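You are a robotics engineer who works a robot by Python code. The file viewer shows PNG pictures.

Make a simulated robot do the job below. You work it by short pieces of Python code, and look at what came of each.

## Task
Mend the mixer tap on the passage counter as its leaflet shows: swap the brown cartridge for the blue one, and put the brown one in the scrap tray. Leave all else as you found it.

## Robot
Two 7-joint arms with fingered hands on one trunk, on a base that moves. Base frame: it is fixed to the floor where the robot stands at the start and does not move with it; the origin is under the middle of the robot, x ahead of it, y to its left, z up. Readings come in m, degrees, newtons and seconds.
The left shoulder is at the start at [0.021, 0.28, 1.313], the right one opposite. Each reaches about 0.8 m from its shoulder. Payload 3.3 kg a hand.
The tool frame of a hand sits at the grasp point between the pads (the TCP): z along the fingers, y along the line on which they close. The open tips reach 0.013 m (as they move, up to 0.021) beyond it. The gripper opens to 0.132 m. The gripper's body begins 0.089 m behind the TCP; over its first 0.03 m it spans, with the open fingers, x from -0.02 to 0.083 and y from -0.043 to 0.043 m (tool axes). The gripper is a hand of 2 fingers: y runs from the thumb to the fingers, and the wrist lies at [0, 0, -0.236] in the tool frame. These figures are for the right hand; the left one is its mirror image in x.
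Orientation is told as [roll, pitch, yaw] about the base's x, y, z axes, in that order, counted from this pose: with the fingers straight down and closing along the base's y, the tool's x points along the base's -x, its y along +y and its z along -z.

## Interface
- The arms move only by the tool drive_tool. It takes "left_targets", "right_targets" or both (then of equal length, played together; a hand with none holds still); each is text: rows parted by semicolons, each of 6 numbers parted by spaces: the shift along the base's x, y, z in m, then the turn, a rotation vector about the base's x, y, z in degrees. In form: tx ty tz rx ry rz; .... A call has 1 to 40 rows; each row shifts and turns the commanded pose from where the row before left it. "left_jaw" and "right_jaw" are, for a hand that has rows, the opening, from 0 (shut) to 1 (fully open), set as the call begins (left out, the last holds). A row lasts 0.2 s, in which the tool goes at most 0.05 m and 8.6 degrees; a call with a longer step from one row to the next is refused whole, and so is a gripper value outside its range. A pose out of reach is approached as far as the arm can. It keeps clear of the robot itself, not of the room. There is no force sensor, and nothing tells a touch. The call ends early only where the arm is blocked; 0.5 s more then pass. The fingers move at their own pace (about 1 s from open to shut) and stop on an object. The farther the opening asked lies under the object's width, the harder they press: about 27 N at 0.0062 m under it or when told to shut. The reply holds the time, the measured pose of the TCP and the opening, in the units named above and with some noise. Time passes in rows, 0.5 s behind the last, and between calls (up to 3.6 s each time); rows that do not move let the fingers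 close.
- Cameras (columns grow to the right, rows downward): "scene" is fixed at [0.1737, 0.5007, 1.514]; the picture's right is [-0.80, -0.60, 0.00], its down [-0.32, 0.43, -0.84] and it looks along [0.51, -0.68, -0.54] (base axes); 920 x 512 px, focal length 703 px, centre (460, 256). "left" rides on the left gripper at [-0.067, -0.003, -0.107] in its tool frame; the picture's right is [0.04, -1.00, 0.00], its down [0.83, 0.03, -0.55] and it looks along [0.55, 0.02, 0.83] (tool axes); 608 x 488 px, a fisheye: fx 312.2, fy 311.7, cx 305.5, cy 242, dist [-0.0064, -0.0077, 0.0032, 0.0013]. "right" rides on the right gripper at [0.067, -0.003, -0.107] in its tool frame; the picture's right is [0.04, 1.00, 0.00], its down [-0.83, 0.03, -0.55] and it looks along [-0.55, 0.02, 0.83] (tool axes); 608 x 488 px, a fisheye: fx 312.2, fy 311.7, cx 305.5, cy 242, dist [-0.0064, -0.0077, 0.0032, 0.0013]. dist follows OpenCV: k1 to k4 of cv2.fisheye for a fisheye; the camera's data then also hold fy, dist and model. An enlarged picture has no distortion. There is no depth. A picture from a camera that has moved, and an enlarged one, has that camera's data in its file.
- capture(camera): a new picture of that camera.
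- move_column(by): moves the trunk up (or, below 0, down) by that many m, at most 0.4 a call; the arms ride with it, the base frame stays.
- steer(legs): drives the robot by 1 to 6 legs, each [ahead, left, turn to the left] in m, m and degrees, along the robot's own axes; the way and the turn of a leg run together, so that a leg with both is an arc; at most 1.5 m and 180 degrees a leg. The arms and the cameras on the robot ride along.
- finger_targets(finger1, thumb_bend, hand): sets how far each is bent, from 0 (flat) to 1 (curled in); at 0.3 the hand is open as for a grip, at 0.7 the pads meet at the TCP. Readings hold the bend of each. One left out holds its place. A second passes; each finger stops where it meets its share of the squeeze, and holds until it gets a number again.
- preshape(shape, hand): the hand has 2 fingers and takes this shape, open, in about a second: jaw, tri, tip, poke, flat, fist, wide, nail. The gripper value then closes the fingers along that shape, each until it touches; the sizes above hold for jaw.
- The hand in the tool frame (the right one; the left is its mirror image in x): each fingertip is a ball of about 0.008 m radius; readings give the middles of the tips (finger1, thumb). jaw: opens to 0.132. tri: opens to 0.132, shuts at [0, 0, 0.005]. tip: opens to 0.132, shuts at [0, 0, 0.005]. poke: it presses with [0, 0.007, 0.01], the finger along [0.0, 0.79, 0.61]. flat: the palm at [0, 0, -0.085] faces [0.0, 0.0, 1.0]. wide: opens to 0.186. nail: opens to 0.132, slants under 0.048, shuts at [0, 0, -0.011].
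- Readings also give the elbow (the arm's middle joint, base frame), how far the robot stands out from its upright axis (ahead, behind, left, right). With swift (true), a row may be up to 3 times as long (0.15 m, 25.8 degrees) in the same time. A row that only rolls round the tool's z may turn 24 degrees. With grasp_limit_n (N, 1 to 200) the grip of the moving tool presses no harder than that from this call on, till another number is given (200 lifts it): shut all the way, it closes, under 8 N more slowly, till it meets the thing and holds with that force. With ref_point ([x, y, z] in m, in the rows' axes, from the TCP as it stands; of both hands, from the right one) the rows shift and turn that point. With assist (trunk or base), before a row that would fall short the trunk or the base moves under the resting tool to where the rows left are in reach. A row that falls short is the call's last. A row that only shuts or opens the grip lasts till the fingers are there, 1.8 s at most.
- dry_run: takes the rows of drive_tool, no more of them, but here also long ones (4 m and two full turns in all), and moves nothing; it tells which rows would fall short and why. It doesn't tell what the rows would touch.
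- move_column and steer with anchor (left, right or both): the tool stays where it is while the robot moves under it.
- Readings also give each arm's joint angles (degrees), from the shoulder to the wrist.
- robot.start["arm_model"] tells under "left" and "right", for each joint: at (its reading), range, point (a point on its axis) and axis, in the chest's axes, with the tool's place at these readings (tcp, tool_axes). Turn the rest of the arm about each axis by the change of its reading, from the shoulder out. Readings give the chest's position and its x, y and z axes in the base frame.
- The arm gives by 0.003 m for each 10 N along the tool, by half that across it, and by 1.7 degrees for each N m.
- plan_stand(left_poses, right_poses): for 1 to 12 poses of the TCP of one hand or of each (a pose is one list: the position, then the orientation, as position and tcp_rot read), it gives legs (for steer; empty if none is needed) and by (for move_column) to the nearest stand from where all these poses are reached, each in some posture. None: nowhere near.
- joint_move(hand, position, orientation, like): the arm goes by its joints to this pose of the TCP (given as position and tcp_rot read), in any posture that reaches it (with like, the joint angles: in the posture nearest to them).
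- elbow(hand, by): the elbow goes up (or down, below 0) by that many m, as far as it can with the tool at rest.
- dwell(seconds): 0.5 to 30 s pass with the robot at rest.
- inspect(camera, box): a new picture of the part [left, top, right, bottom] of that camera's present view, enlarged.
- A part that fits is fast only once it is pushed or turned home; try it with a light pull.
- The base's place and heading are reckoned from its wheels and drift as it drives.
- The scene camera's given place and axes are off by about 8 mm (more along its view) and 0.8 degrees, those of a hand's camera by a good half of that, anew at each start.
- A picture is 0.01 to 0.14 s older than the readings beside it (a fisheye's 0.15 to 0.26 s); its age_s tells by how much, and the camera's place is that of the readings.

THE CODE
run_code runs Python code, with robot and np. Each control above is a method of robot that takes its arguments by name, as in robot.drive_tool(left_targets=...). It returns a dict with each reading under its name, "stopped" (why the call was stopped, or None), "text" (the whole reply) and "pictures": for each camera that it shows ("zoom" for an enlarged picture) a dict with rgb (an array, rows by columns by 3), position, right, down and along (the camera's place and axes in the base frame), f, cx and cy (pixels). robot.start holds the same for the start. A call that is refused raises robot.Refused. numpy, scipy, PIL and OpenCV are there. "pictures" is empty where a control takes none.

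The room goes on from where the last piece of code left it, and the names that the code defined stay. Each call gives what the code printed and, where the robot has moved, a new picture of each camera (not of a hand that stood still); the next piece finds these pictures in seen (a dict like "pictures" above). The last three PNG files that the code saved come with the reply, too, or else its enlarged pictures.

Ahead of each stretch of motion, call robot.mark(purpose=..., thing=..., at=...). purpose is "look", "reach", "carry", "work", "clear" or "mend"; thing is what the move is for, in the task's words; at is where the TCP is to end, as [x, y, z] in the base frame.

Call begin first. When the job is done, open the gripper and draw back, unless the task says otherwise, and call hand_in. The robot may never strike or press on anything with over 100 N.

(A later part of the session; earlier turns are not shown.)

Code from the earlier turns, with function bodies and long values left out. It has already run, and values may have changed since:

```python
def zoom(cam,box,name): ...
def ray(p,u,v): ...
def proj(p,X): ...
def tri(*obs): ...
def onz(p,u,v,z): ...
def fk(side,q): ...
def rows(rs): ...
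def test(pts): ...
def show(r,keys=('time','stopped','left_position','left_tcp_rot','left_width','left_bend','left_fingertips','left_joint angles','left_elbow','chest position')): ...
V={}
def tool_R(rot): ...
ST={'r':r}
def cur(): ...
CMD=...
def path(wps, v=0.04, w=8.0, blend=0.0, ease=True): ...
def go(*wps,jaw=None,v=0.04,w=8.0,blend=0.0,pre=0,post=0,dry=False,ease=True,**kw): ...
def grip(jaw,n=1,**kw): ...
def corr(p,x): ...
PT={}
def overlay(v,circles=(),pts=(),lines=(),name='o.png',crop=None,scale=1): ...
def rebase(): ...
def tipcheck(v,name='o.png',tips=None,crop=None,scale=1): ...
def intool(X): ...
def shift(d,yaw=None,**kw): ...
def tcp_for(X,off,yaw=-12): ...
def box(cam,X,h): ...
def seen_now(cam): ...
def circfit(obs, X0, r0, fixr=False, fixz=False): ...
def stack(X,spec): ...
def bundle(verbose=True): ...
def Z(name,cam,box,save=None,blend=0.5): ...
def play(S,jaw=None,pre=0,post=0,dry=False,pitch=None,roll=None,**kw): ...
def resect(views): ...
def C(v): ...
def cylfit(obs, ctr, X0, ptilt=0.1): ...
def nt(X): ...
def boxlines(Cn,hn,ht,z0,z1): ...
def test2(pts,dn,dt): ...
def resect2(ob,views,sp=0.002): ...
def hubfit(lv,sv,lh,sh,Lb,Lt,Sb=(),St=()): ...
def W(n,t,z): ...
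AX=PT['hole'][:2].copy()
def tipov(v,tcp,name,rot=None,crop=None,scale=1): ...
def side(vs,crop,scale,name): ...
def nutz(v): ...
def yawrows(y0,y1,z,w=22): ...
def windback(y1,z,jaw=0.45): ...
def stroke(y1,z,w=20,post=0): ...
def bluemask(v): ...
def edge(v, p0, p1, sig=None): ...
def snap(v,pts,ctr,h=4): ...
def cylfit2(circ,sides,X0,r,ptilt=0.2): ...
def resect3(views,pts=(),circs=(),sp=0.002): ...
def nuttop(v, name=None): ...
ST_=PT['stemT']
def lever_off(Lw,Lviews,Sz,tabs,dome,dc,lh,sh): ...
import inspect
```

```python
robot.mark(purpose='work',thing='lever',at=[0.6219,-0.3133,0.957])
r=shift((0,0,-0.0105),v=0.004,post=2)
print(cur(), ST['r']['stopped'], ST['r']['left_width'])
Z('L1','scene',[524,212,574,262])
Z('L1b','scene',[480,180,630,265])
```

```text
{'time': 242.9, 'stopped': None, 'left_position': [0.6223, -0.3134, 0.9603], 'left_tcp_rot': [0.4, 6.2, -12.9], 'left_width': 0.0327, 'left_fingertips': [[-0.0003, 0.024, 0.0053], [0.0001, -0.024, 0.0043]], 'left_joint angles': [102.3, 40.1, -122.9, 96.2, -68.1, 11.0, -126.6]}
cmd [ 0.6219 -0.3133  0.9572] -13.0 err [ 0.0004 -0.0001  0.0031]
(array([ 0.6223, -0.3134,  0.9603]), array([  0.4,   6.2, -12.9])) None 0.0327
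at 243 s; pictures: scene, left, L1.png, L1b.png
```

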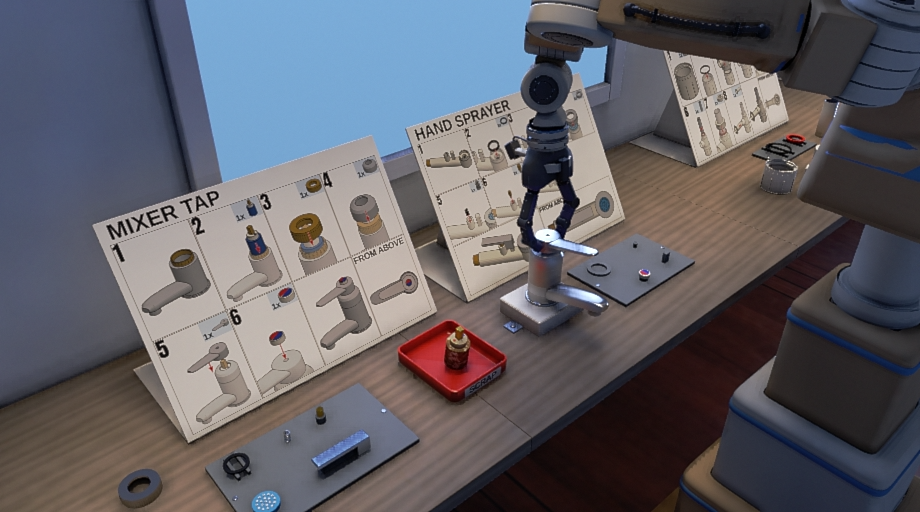

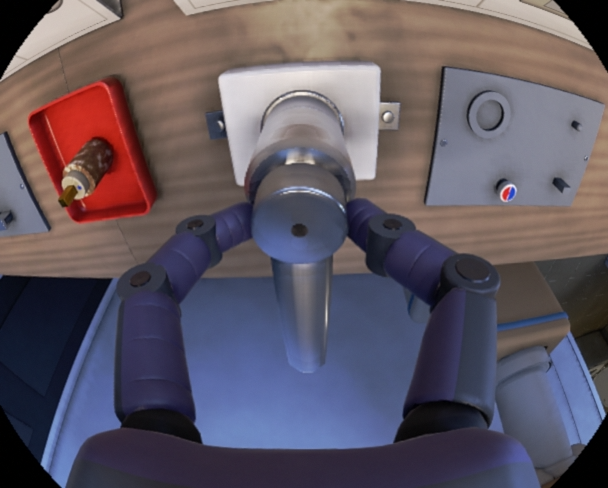

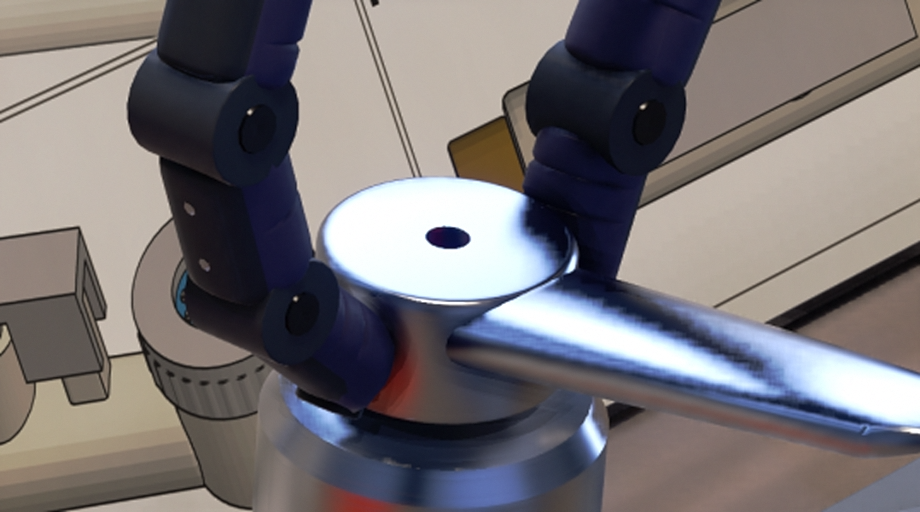

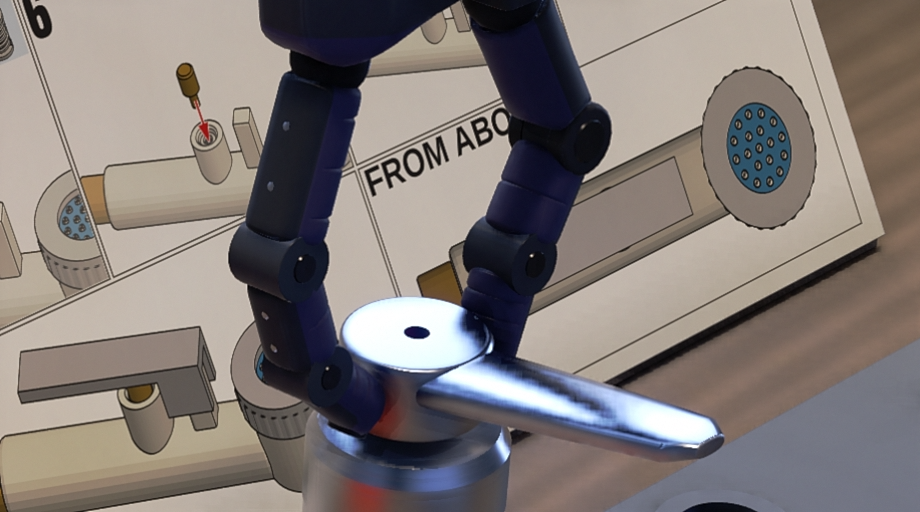

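```python
print([k for k in V.keys()][-80:])
side(['S12','L1b'],(330,280,530,460),3,'cmp.png')
side(['S7','L1b'],(620,370,760,480),4,'cmp2.png')
```

```text
['S39', 'S40', 'L40', 'L40b', 'S41', 'S42', 'S43', 'L44', 'S44', 'L45', 'L45b', 'S45', 'L46', 'S46', 'L46z', 'S46z', 'L47', 'L47z', 'S47z', 'L48', 'S48z', 'L49', 'S49z', 'S50z', 'L50', 'S50n', 'L51', 'S51', 'L52', 'L53', 'S53', 'L54', 'S54', 'S55', 'L55', 'S56', 'S57', 'L57', 'L58a', 'S58', 'L58b', 'S59', 'L59b', 'S60', 'L60b', 'S61', 'L61b', 'L62', 'S62', 'L63', 'S63', 'L64', 'S64', 'S65', 'S66', 'L66', 'S67', 'L68', 'S68', 'L69', 'L69t', 'L70', 'L70t', 'S70', 'L70w', 'S70z', 'L71', 'L71t', 'L71w', 'S71', 'S71z', 'L72w', 'S72z', 'L73w', 'S73z', 'L74w', 'S74z', 'L0', 'L0b', 'L1']
at 243 s; pictures: cmp.png, cmp2.png
```

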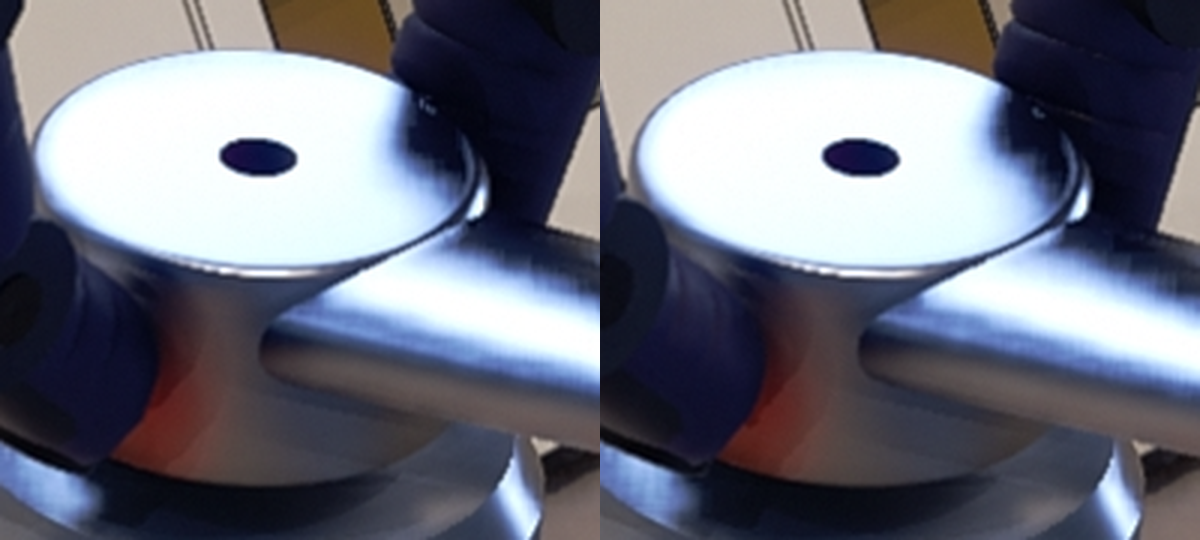

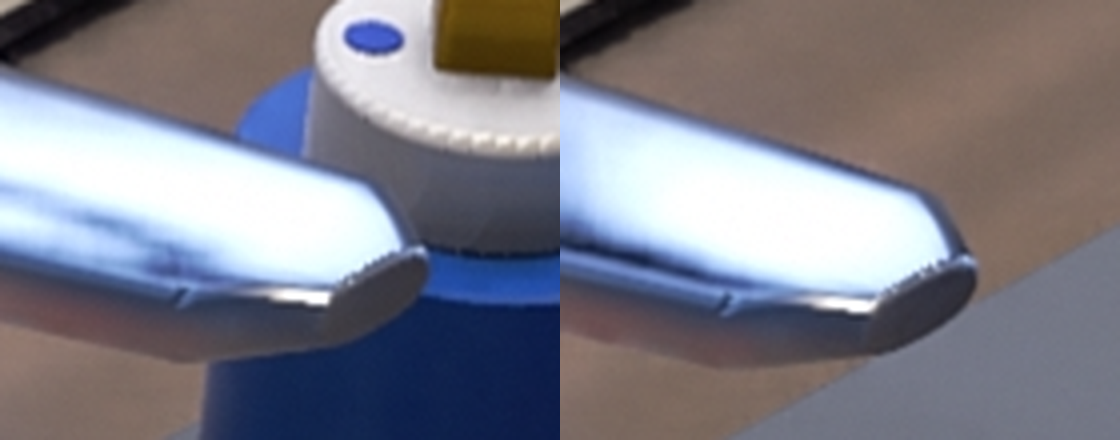

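```python
robot.mark(purpose='work',thing='lever',at=[0.6219,-0.3133,0.9615])
r=shift((0,0,0.0044),v=0.004,post=1)
print(cur(), ST['r']['stopped'], ST['r']['left_width'])
Z('L2','scene',[524,212,574,262])
side(['L1','L2'],(250,150,650,480),1.5,'cmp.png')
```

```text
{'time': 243.6, 'stopped': None, 'left_position': [0.6224, -0.3123, 0.9601], 'left_tcp_rot': [0.4, 6.2, -12.9], 'left_width': 0.0327, 'left_fingertips': [[-0.0003, 0.024, 0.0053], [0.0001, -0.024, 0.0043]], 'left_joint angles': [102.5, 40.3, -122.8, 96.7, -68.3, 11.0, -126.4]}
cmd [ 0.6219 -0.3133  0.9616] -13.0 err [ 0.0005  0.001  -0.0015]
(array([ 0.6224, -0.3123,  0.9601]), array([  0.4,   6.2, -12.9])) None 0.0327
at 244 s; pictures: scene, L2.png, cmp.png
```

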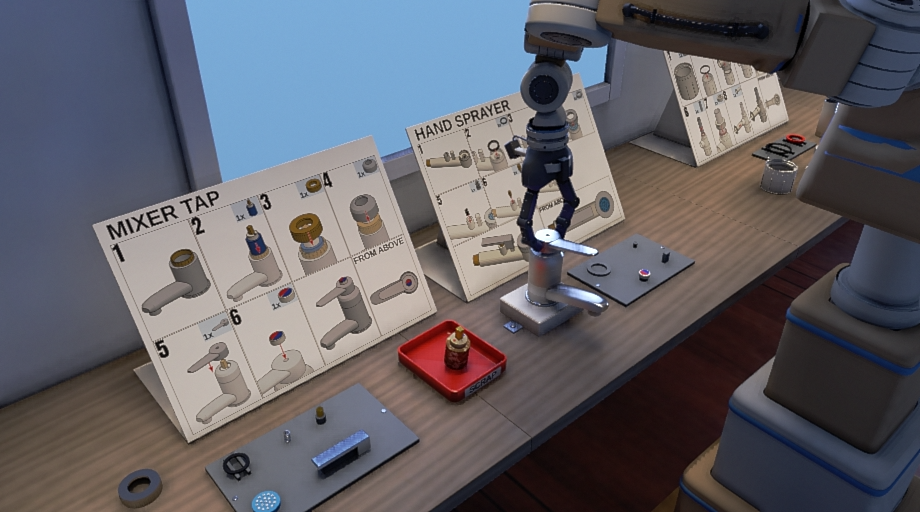

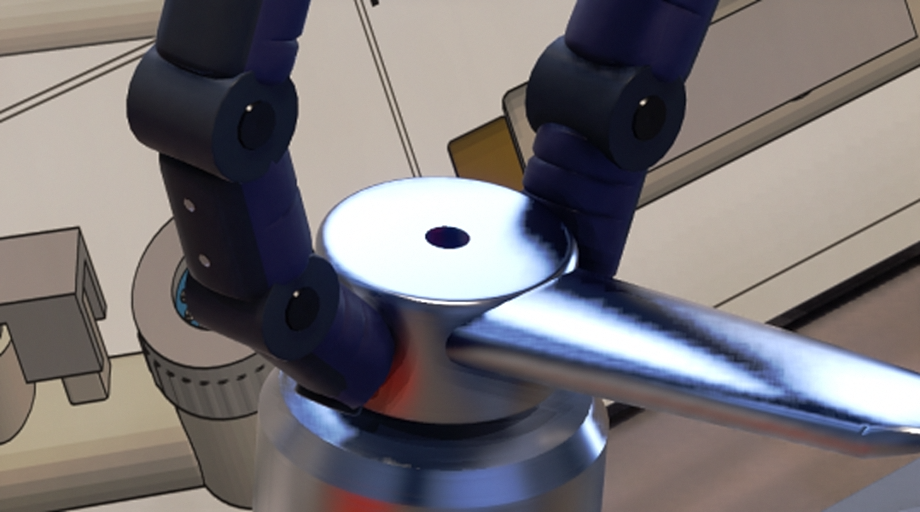

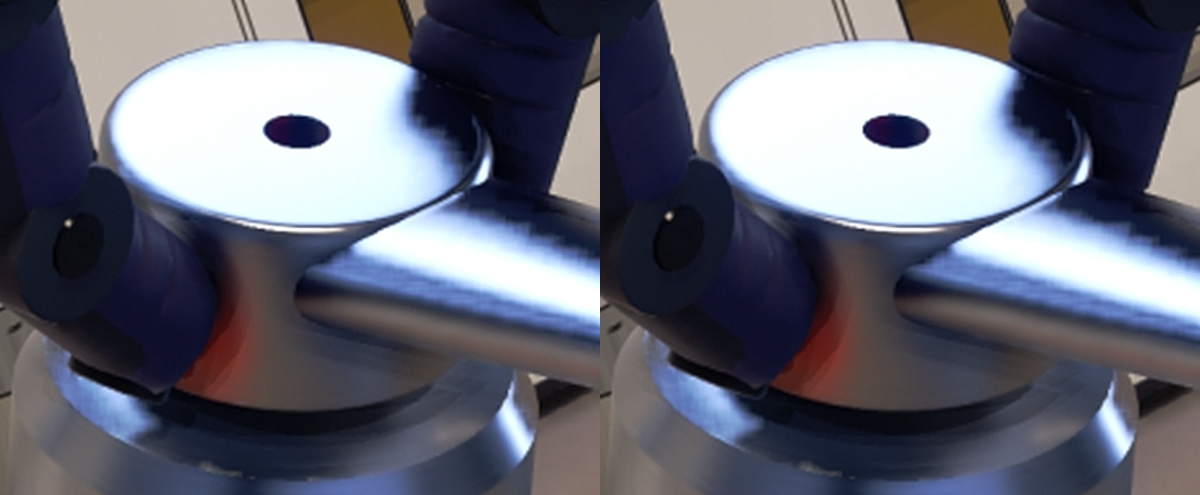

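```python
robot.mark(purpose='clear',thing='lever',at=[0.622,-0.313,1.005])
grip(0.42,1)
print(ST['r']['left_width'])
go((0.6219,-0.3133,1.005,-12),pitch=0,v=0.025)
Z('S76','scene',[520,215,640,300])
print(PT['bR'])
robot.mark(purpose='reach',thing='button',at=[0.527,-0.4868,0.8365])
r=robot.preshape(shape='nail',hand='left'); ST['r']=r
print(r['left_position'],r['left_width'])
go((0.585,-0.395,1.0,-12),(0.527,-0.4868,0.90,-12),(0.527,-0.4868,0.865,-12),jaw=0.21,blend=0.04,post=2)
print(cur(),ST['r']['left_fingertips'])
Z('L76','left',box('left',PT['bR'],70))
Z('S76b','scene',box('scene',PT['bR']+np.array([0,0,0.012]),25))
```

```text
{'time': 244.9, 'stopped': None, 'left_position': [0.6228, -0.3138, 0.9629], 'left_tcp_rot': [0.2, 6.2, -12.9], 'left_width': 0.0565, 'left_fingertips': [[0.0003, 0.0354, 0.0047], [-0.0004, -0.0366, 0.0039]], 'left_joint angles': [102.6, 40.3, -122.7, 96.5, -68.3, 11.3, -126.5]}
cmd [ 0.6219 -0.3133  0.9616] -13.0 err [ 0.0009 -0.0005  0.0013]
0.0565
{'time': 245.9, 'stopped': None, 'left_position': [0.6229, -0.3129, 1.0038], 'left_tcp_rot': [0.3, 0.1, -11.8], 'left_width': 0.0561, 'left_fingertips': [[0.0003, 0.0354, 0.0047], [-0.0004, -0.0366, 0.0039]], 'left_joint angles': [109.3, 45.9, -119.7, 107.6, -71.3, 7.5, -120.2]}
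cmd [ 0.6219 -0.3133  1.005 ] -12.0 err [ 0.001   0.0004 -0.0012]
[ 0.5266 -0.4868  0.8439]
[0.6226, -0.3128, 1.0039] 0.127
{'time': 249.9, 'stopped': None, 'left_position': [0.5273, -0.4876, 0.8655], 'left_tcp_rot': [0.4, 0.0, -11.7], 'left_width': 0.0285, 'left_fingertips': [[-0.0005, 0.0217, -0.0107], [-0.0009, -0.0215, -0.0117]], 'left_joint angles': [85.1, 12.4, -119.1, 101.4, -61.4, -10.8, -92.2]}
cmd [ 0.527  -0.4868  0.865 ] -12.0 err [ 0.0003 -0.0008  0.0005]
(array([ 0.5273, -0.4876,  0.8655]), array([  0.4,   0. , -11.7])) [[-0.0005, 0.0217, -0.0107], [-0.0009, -0.0215, -0.0117]]
at 250 s; pictures: scene, left, S76.png, L76.png, S76b.png
```

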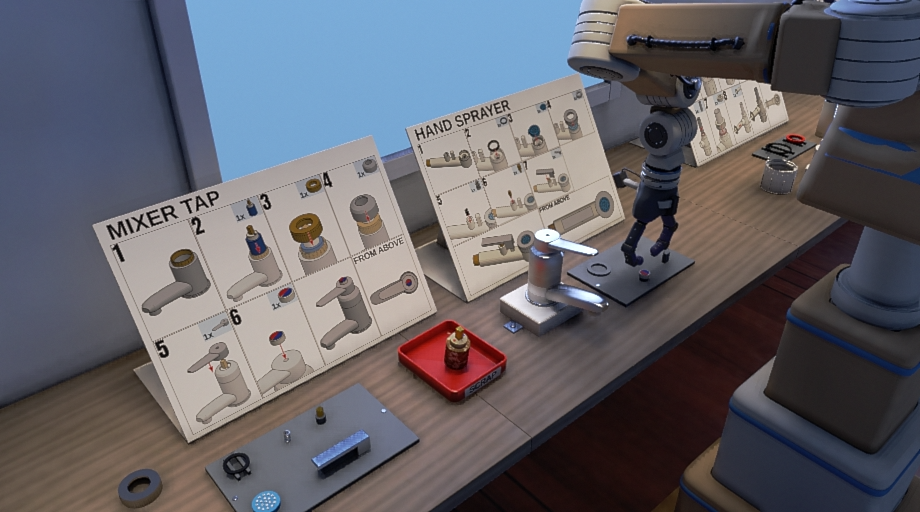

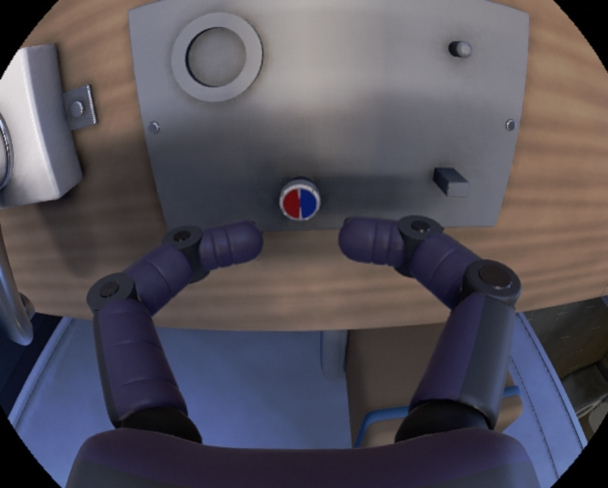

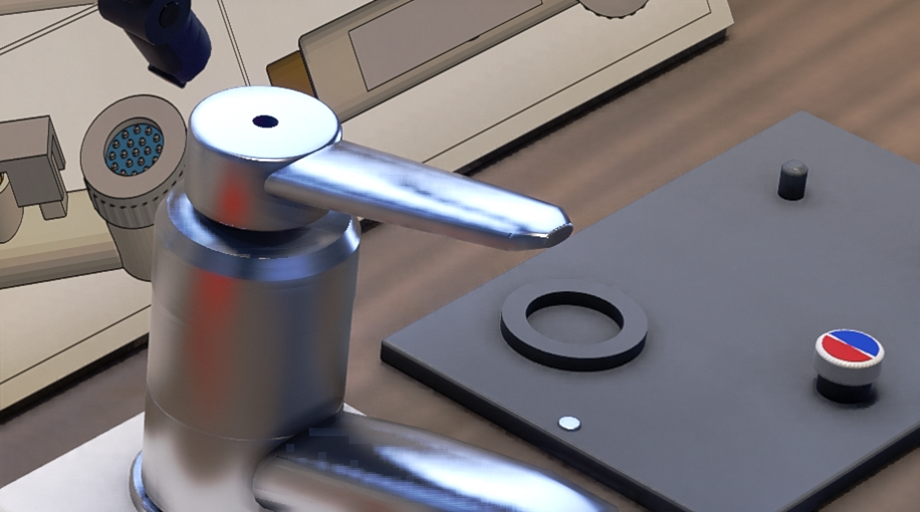

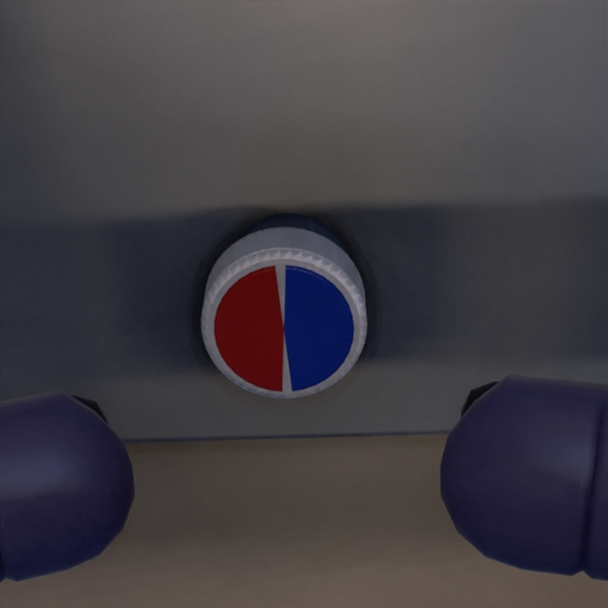

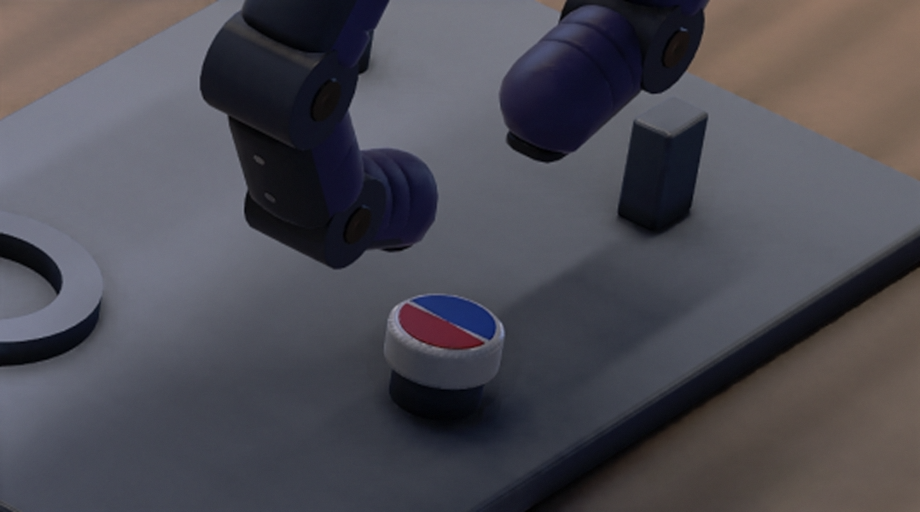

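```python
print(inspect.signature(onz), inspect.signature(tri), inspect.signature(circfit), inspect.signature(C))
X=tri((C('L76'),284,328),(C('S76b'),446.5,322)) if False else None
try:
    print(tri((C(V['L76']),284,328),(C(V['S76b']),446.5,322)))
except Exception as e:
    print('e',e); print(tri((C('L76'),284,328),(C('S76b'),446.5,322)))
print({k:v for k,v in V['L76'].items() if k!='rgb'})
print([k for k in V.keys()][:60])
```

```text
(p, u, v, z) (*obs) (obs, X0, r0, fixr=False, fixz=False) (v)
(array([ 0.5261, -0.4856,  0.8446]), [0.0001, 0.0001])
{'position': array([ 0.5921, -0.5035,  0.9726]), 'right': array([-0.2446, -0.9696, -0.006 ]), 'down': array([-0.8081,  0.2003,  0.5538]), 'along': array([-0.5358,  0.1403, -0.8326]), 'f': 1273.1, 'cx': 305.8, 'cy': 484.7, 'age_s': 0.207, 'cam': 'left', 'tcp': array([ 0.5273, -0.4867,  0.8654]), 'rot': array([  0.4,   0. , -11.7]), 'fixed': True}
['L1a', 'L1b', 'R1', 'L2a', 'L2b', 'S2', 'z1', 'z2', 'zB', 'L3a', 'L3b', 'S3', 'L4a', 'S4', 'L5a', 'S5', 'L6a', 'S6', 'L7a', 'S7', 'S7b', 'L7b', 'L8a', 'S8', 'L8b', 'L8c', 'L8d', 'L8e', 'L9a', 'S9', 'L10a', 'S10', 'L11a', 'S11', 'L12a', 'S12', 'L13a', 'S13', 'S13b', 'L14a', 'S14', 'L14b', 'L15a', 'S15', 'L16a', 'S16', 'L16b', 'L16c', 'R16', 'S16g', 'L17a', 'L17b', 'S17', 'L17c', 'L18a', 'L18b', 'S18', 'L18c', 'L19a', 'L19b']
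at 250 s; pictures: none, as the robot has not moved
```

```python
from scipy.spatial.transform import Rotation as Ro
def toolR(rot):
    return Ro.from_euler('xyz',rot,degrees=True).as_matrix()@np.diag([-1,1,-1])
v=V['L76']; Rt=toolR(v['rot']); p=v['tcp']
tips=[p+Rt@np.array(t) for t in ST['r']['left_fingertips']]
print(tips)
for t in tips: print(proj(C(V['L76']),t), proj(C(V['S76b']),t))
mid=(tips[0]+tips[1])/2
for dz in (0,-0.011,-0.032): print(dz,proj(C(V['L76']),mid+[0,0,dz]))
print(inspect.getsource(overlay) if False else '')
# right (far) ball centre in scene / left cam
print(tri((C(V['L76']),522,478),(C(V['S76b']),546,98)))
print(tri((C(V['L76']),52,484),(C(V['S76b']),392,197)))
```

```text
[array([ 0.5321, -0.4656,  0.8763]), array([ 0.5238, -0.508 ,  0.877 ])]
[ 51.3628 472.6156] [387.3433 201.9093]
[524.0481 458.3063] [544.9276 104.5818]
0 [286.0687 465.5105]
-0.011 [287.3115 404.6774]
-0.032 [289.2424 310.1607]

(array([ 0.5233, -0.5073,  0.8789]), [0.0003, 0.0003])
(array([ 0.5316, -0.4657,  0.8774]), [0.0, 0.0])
at 250 s; pictures: none, as the robot has not moved
```

```python
from PIL import Image
ks=['S6','S7','S7b','S8','S9','S10','L6a','L7a','L9a']
ims=[]
for k in ks:
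    v=V[k]; print(k,v.get('tcp'),v['rgb'].shape)
    im=Image.fromarray(v['rgb']); im=im.resize((460,int(460*im.size[1]/im.size[0]))); ims.append(im)
Wd=Image.new('RGB',(1380,256*2+460))
for i,im in enumerate(ims): Wd.paste(im,((i%3)*460,(i//3)*256))
Wd.save('old.png')
```

```text
S6 [ 0.6238 -0.3129  0.9634] (512, 920, 3)
S7 [ 0.6248 -0.3123  0.9901] (512, 920, 3)
S7b [ 0.6248 -0.3123  0.9901] (512, 920, 3)
S8 [ 0.527  -0.486   0.8504] (512, 920, 3)
S9 [ 0.5263 -0.4843  0.8424] (512, 920, 3)
S10 [ 0.5253 -0.4852  0.8372] (512, 920, 3)
L6a [ 0.6234 -0.3132  0.9626] (608, 608, 3)
L7a [ 0.6243 -0.3125  0.9906] (608, 608, 3)
L9a [ 0.5265 -0.4841  0.8432] (608, 608, 3)
at 250 s; pictures: old.png
```

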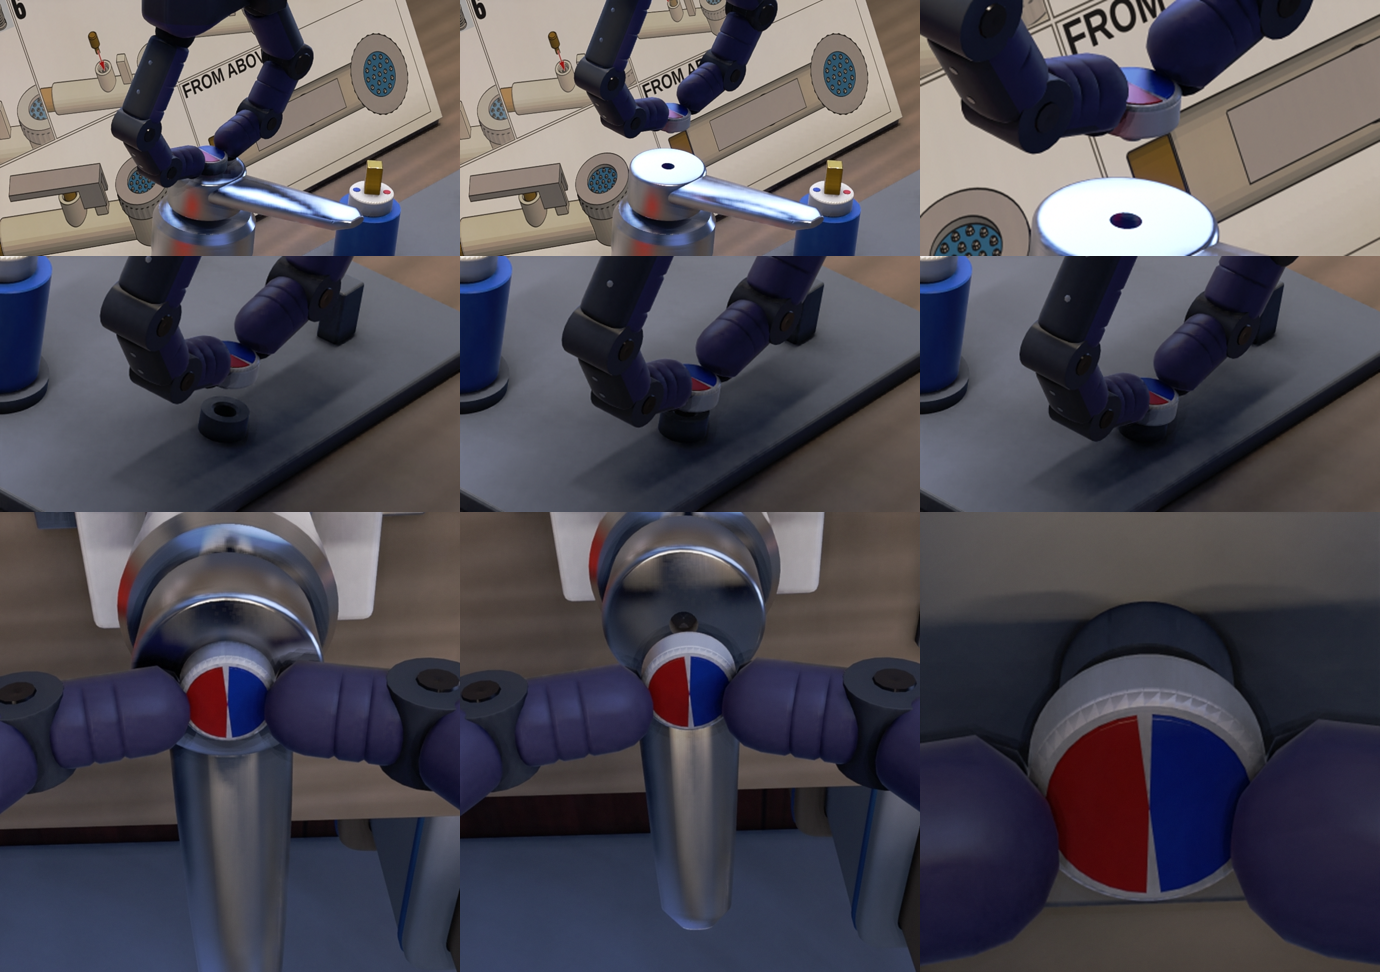

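```python
go((0.5257,-0.4859,0.8368,-12),v=0.012,post=2)
Z('L77','left',box('left',PT['bR'],70))
Z('S77b','scene',box('scene',PT['bR']+np.array([0,0,0.012]),25))
```

```text
{'time': 251.0, 'stopped': None, 'left_position': [0.5256, -0.4866, 0.8377], 'left_tcp_rot': [0.4, 0.1, -11.9], 'left_width': 0.0285, 'left_fingertips': [[-0.0005, 0.0217, -0.0107], [-0.0009, -0.0215, -0.0117]], 'left_joint angles': [81.3, 11.6, -121.0, 97.1, -58.6, -12.8, -95.3]}
cmd [ 0.5257 -0.4859  0.8368] -12.0 err [-0.0001 -0.0007  0.0009]
at 251 s; pictures: scene, left, L77.png, S77b.png
```

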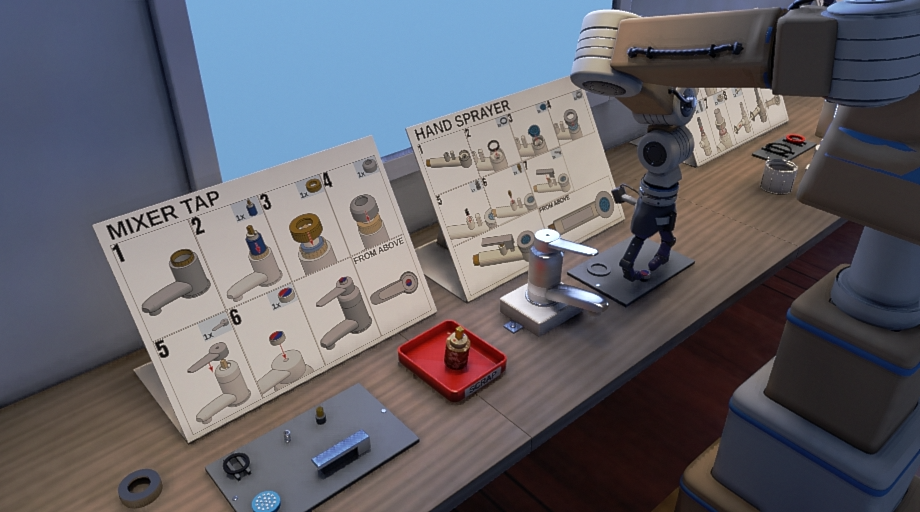

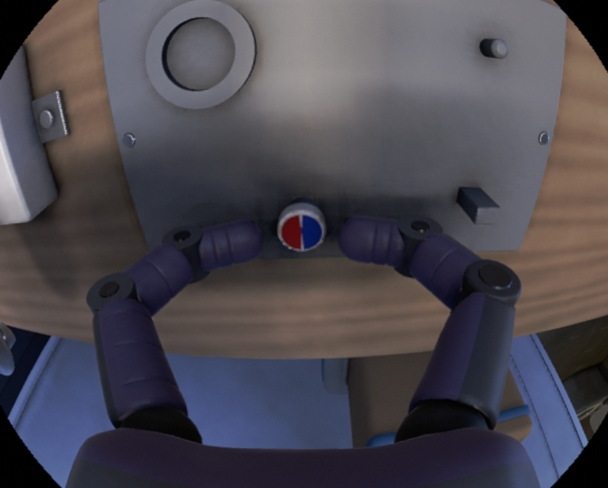

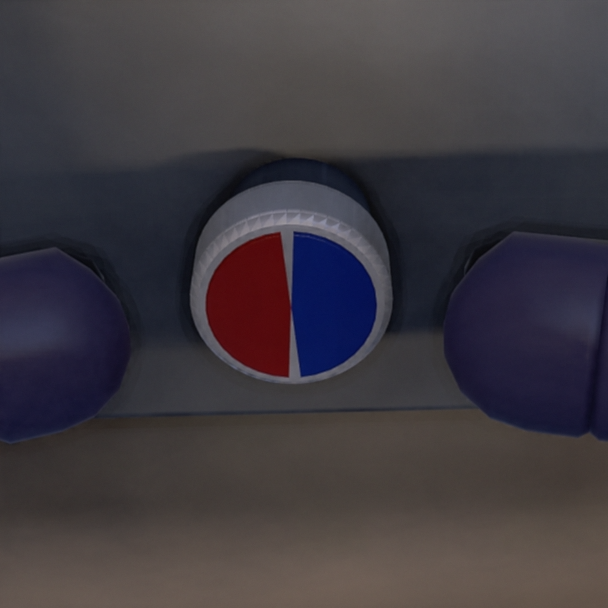

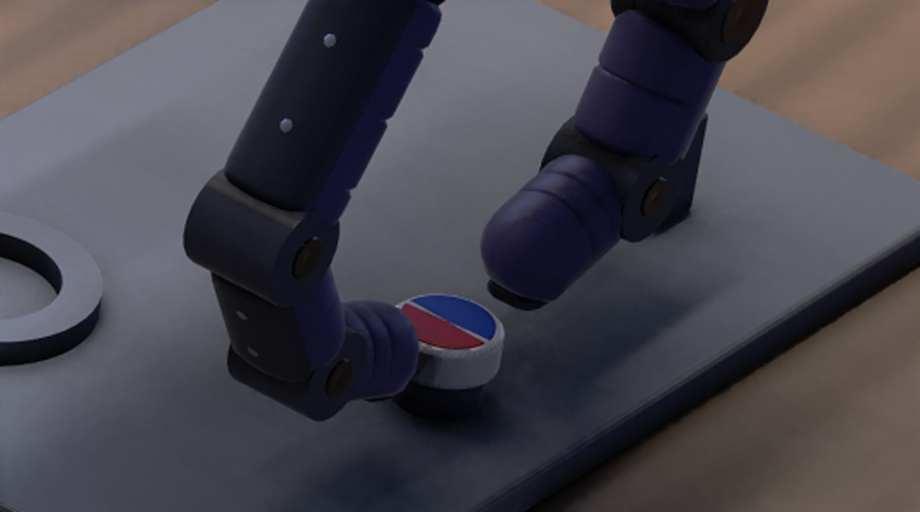

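```python
B=tri((C(V['L77']),291,305),(C(V['S77b']),446.5,322)); print(B)
a=tri((C(V['L77']),526,334),(C(V['S77b']),528,245)); b=tri((C(V['L77']),50,345),(C(V['S77b']),372,349))
m=(a[0]+b[0])/2; print(a,b,m, m-B[0])
n_=np.array([0.979,-0.204,0]); t_=np.array([0.204,0.979,0])
d=m-B[0]; print('n,t,z',d@n_,d@t_,d[2])
# earlier grip
for k in ('L9a','L7a','L77'):
    v=V[k]; print(k,v['f'],v['cx'],v['cy'])
v=V['L9a']; print((np.array([1149-920,805-512])*608/460-[v['cx'],v['cy']])/v['f'])
v=V['L77']; print((np.array([291,305])-[v['cx'],v['cy']])/v['f'])
side(['S10','S77b'],(200,100,700,480),1.3,'cmp.png')
```

```text
(array([ 0.5263, -0.4863,  0.8441]), [0.0002, 0.0002])
(array([ 0.5221, -0.5067,  0.8504]), [0.0001, 0.0001]) (array([ 0.5302, -0.465 ,  0.8486]), [0.0003, 0.0003]) [ 0.5262 -0.4858  0.8495] [-0.0001  0.0005  0.0054]
n,t,z -0.00024263007598829188 0.0004482597011267126 0.005375587596929243
L9a 2061.9 307.5 453.5
L7a 823.3 305.5 263.2
L77 1303.5 306.2 344.3
[-0.0023 -0.0321]
[-0.0117 -0.0301]
at 251 s; pictures: cmp.png
```

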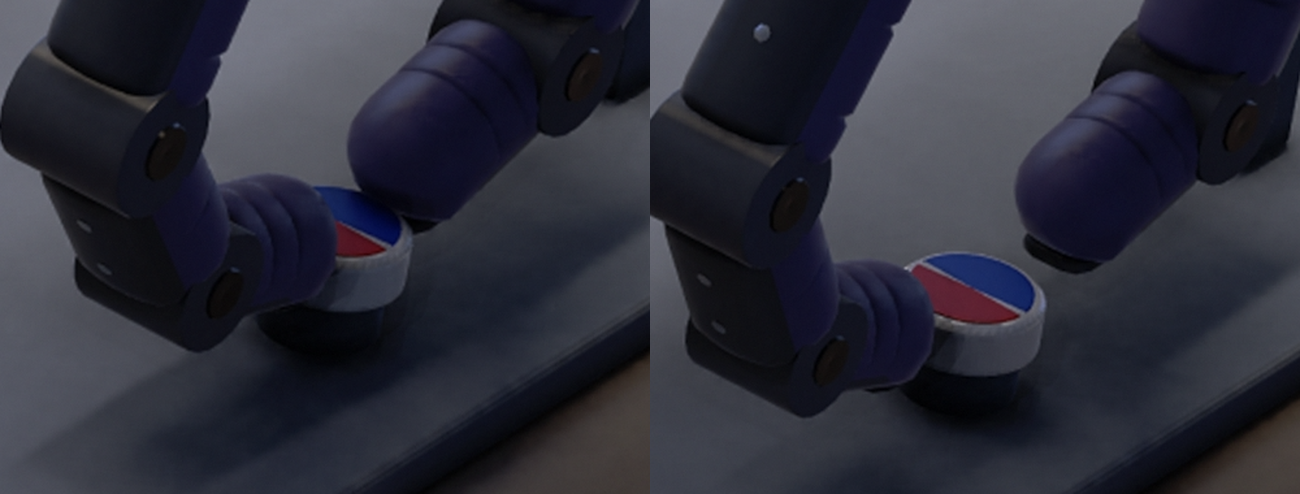

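```python
grip(0.0,1,grasp_limit_n=12)
print(ST['r']['left_width'],ST['r']['left_fingertips'])
Z('S78a','scene',box('scene',PT['bR']+np.array([0,0,0.012]),25))
robot.mark(purpose='carry',thing='button',at=[0.6236,-0.3135,0.9655])
shift((0,0,0.024),v=0.008,post=1)
print(ST['r']['left_width'],ST['r']['left_fingertips'])
Z('L78','left',box('left',PT['bR']+np.array([0,0,0.024]),70))
Z('S78b','scene',box('scene',PT['bR']+np.array([0,0,0.012]),25))
```

```text
{'time': 252.5, 'stopped': None, 'left_position': [0.5257, -0.4863, 0.838], 'left_tcp_rot': [0.4, 0.1, -11.6], 'left_width': 0.0121, 'left_fingertips': [[0.0003, 0.0135, -0.0105], [-0.0002, -0.0171, -0.0107]], 'left_joint angles': [81.3, 11.7, -121.0, 97.2, -58.6, -12.8, -95.3]}
cmd [ 0.5257 -0.4859  0.8368] -12.0 err [ 0.     -0.0004  0.0012]
0.0121 [[0.0003, 0.0135, -0.0105], [-0.0002, -0.0171, -0.0107]]
{'time': 253.9, 'stopped': None, 'left_position': [0.526, -0.4869, 0.8617], 'left_tcp_rot': [0.4, 0.2, -11.8], 'left_width': 0.0113, 'left_fingertips': [[0.0003, 0.0135, -0.0105], [-0.0002, -0.0171, -0.0107]], 'left_joint angles': [85.0, 12.1, -120.5, 101.3, -60.0, -11.1, -92.1]}
cmd [ 0.5257 -0.4859  0.8608] -12.0 err [ 0.0003 -0.001   0.0009]
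0.0113 [[0.0003, 0.0135, -0.0105], [-0.0002, -0.0171, -0.0107]]
at 254 s; pictures: scene, left, S78a.png, L78.png, S78b.png
```

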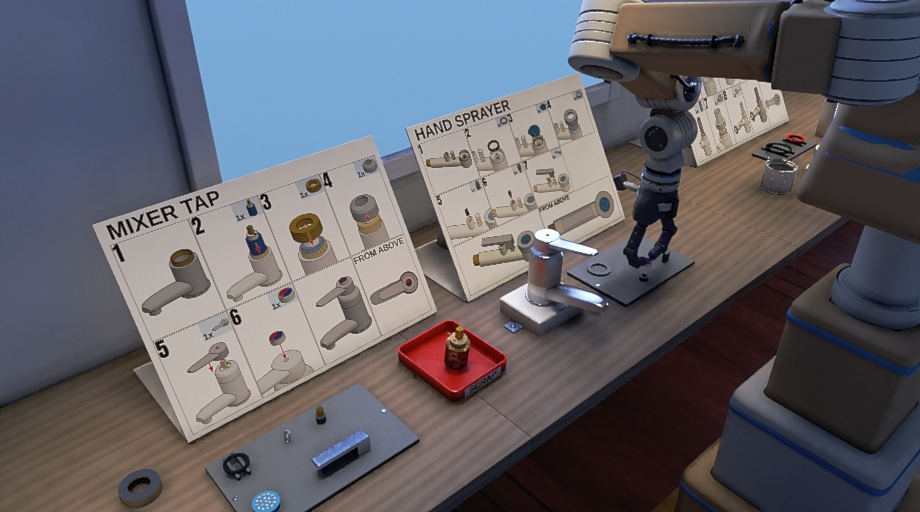

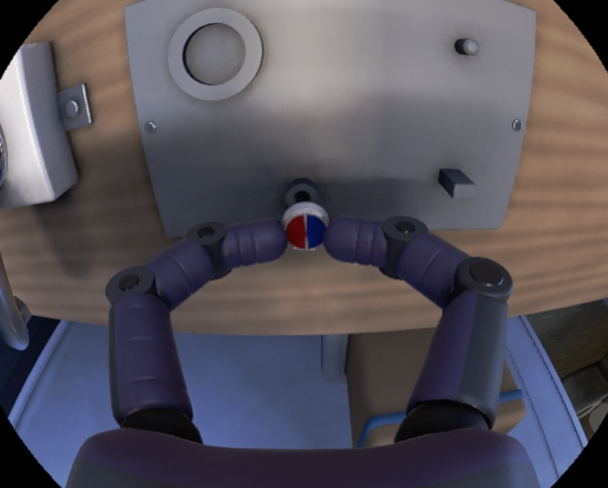

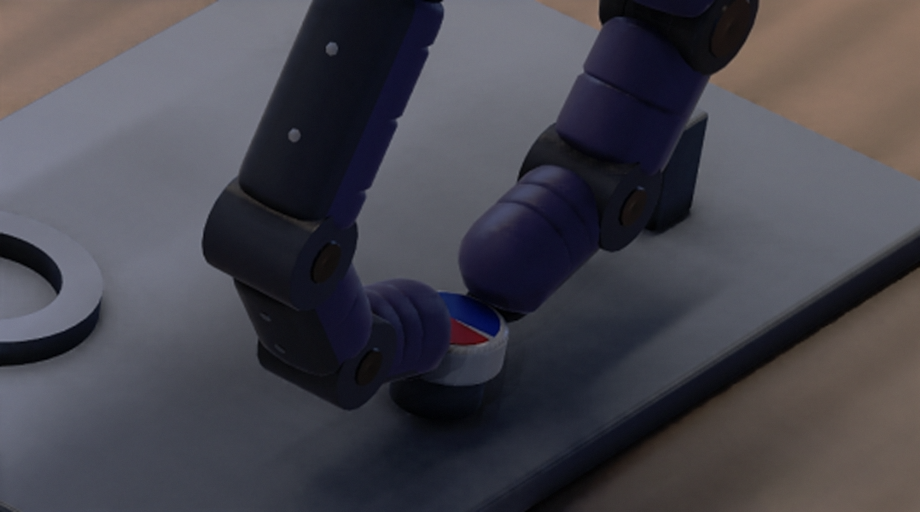

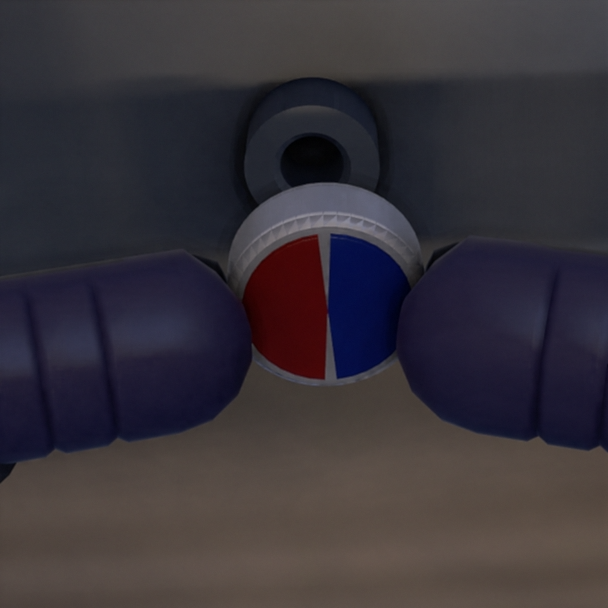

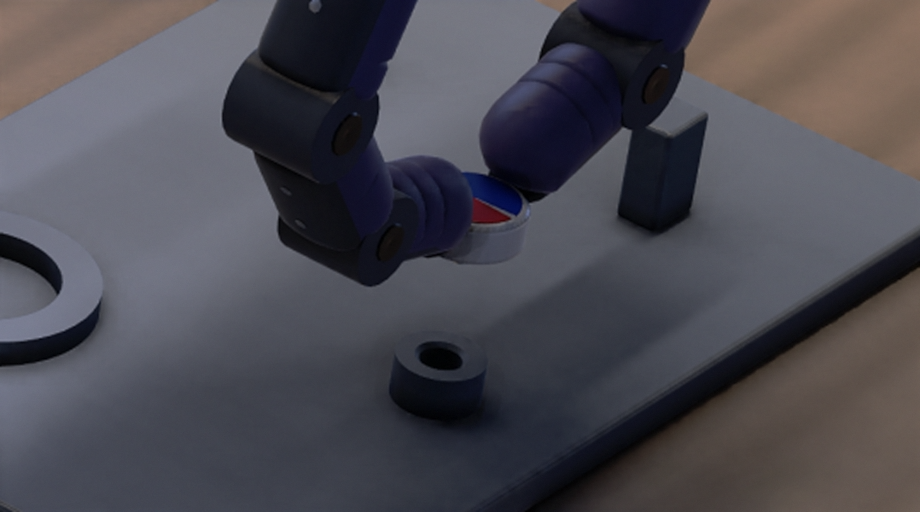

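```python
B=tri((C(V['L78']),328,307),(C(V['S78b']),478,201)); print(B)
v=V['L78']; print(toolR(v['rot']).T@(B[0]-v['tcp']))
go((0.545,-0.455,0.95,-12),(0.585,-0.39,1.002,-12),(0.6232,-0.3120,1.002,-12),(0.6232,-0.3120,0.982,-12),blend=0.025,post=2)
H=np.array([0.6236,-0.3135,0.9654])
Z('L79','left',box('left',H+np.array([0,0,0.012]),60))
Z('S79','scene',[524,208,574,258])
print(ST['r']['left_width'])
```

```text
(array([ 0.5254, -0.4886,  0.8672]), [0.0, 0.0])
[ 0.0001 -0.0023 -0.006 ]
{'time': 256.7, 'stopped': None, 'left_position': [0.6218, -0.3109, 0.9822], 'left_tcp_rot': [0.4, 0.2, -11.8], 'left_width': 0.0104, 'left_fingertips': [[0.0003, 0.0127, -0.0103], [0.0002, -0.0159, -0.0117]], 'left_joint angles': [106.5, 45.7, -121.4, 106.4, -68.4, 5.2, -121.1]}
cmd [ 0.6232 -0.312   0.982 ] -12.0 err [-0.0014  0.0011  0.0002]
0.0104
at 257 s; pictures: scene, left, L79.png, S79.png
```

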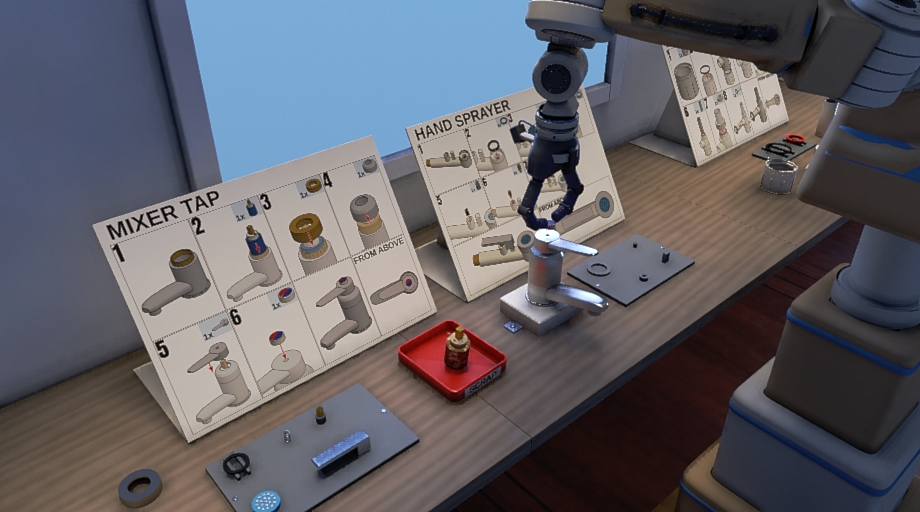

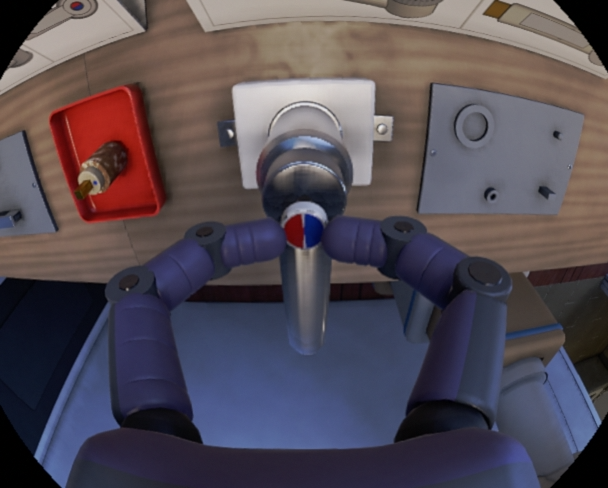

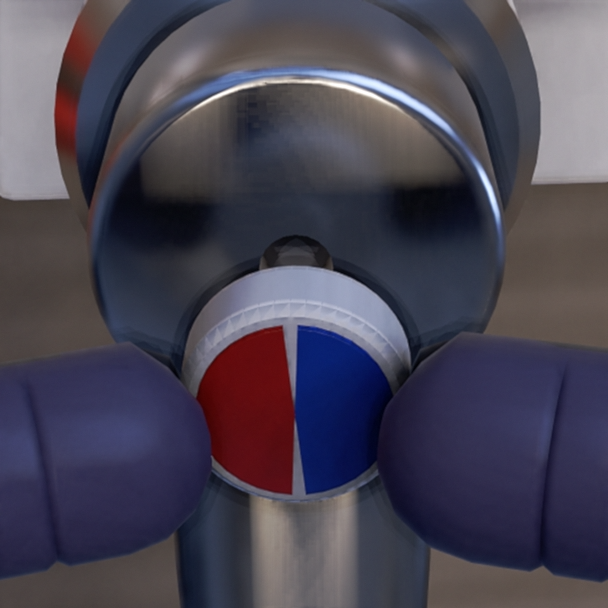

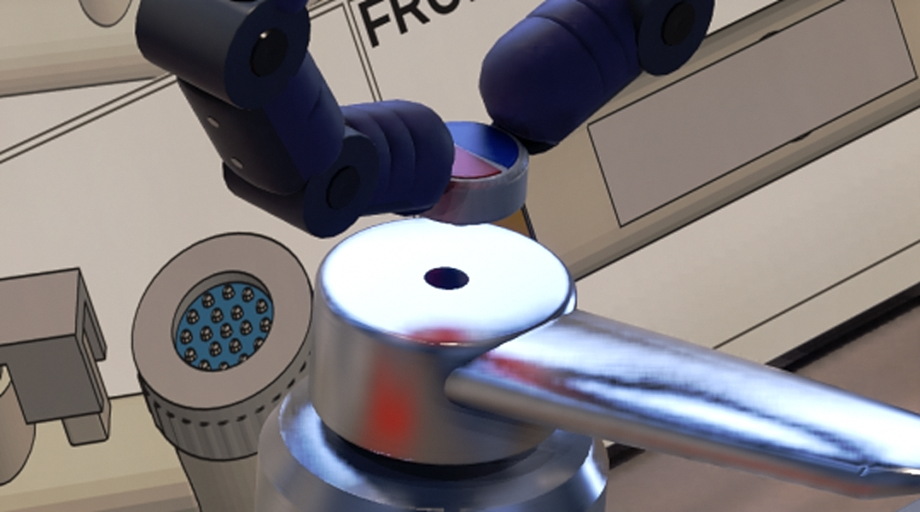

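```python
overlay(V['S79'],name='o1.png',crop=(400,100,560,300),scale=5)
overlay(V['L79'],name='o2.png',crop=(170,220,430,520),scale=3)
Hh=tri((C(V['L79']),297,267),(C(V['S79']),446,278.5)); print(Hh)
Bb=tri((C(V['L79']),295.5,410),(C(V['S79']),467,151)); print(Bb)
d=Hh[0]-Bb[0]; print(d, d@n_, d@t_)
```

```text
(array([ 0.6235, -0.3132,  0.9652]), [0.0001, 0.0001])
(array([ 0.6218, -0.3129,  0.9875]), [0.0002, 0.0002])
[ 0.0017 -0.0003 -0.0224] 0.0017501108011476287 5.36216821355247e-05
at 257 s; pictures: o1.png, o2.png
```

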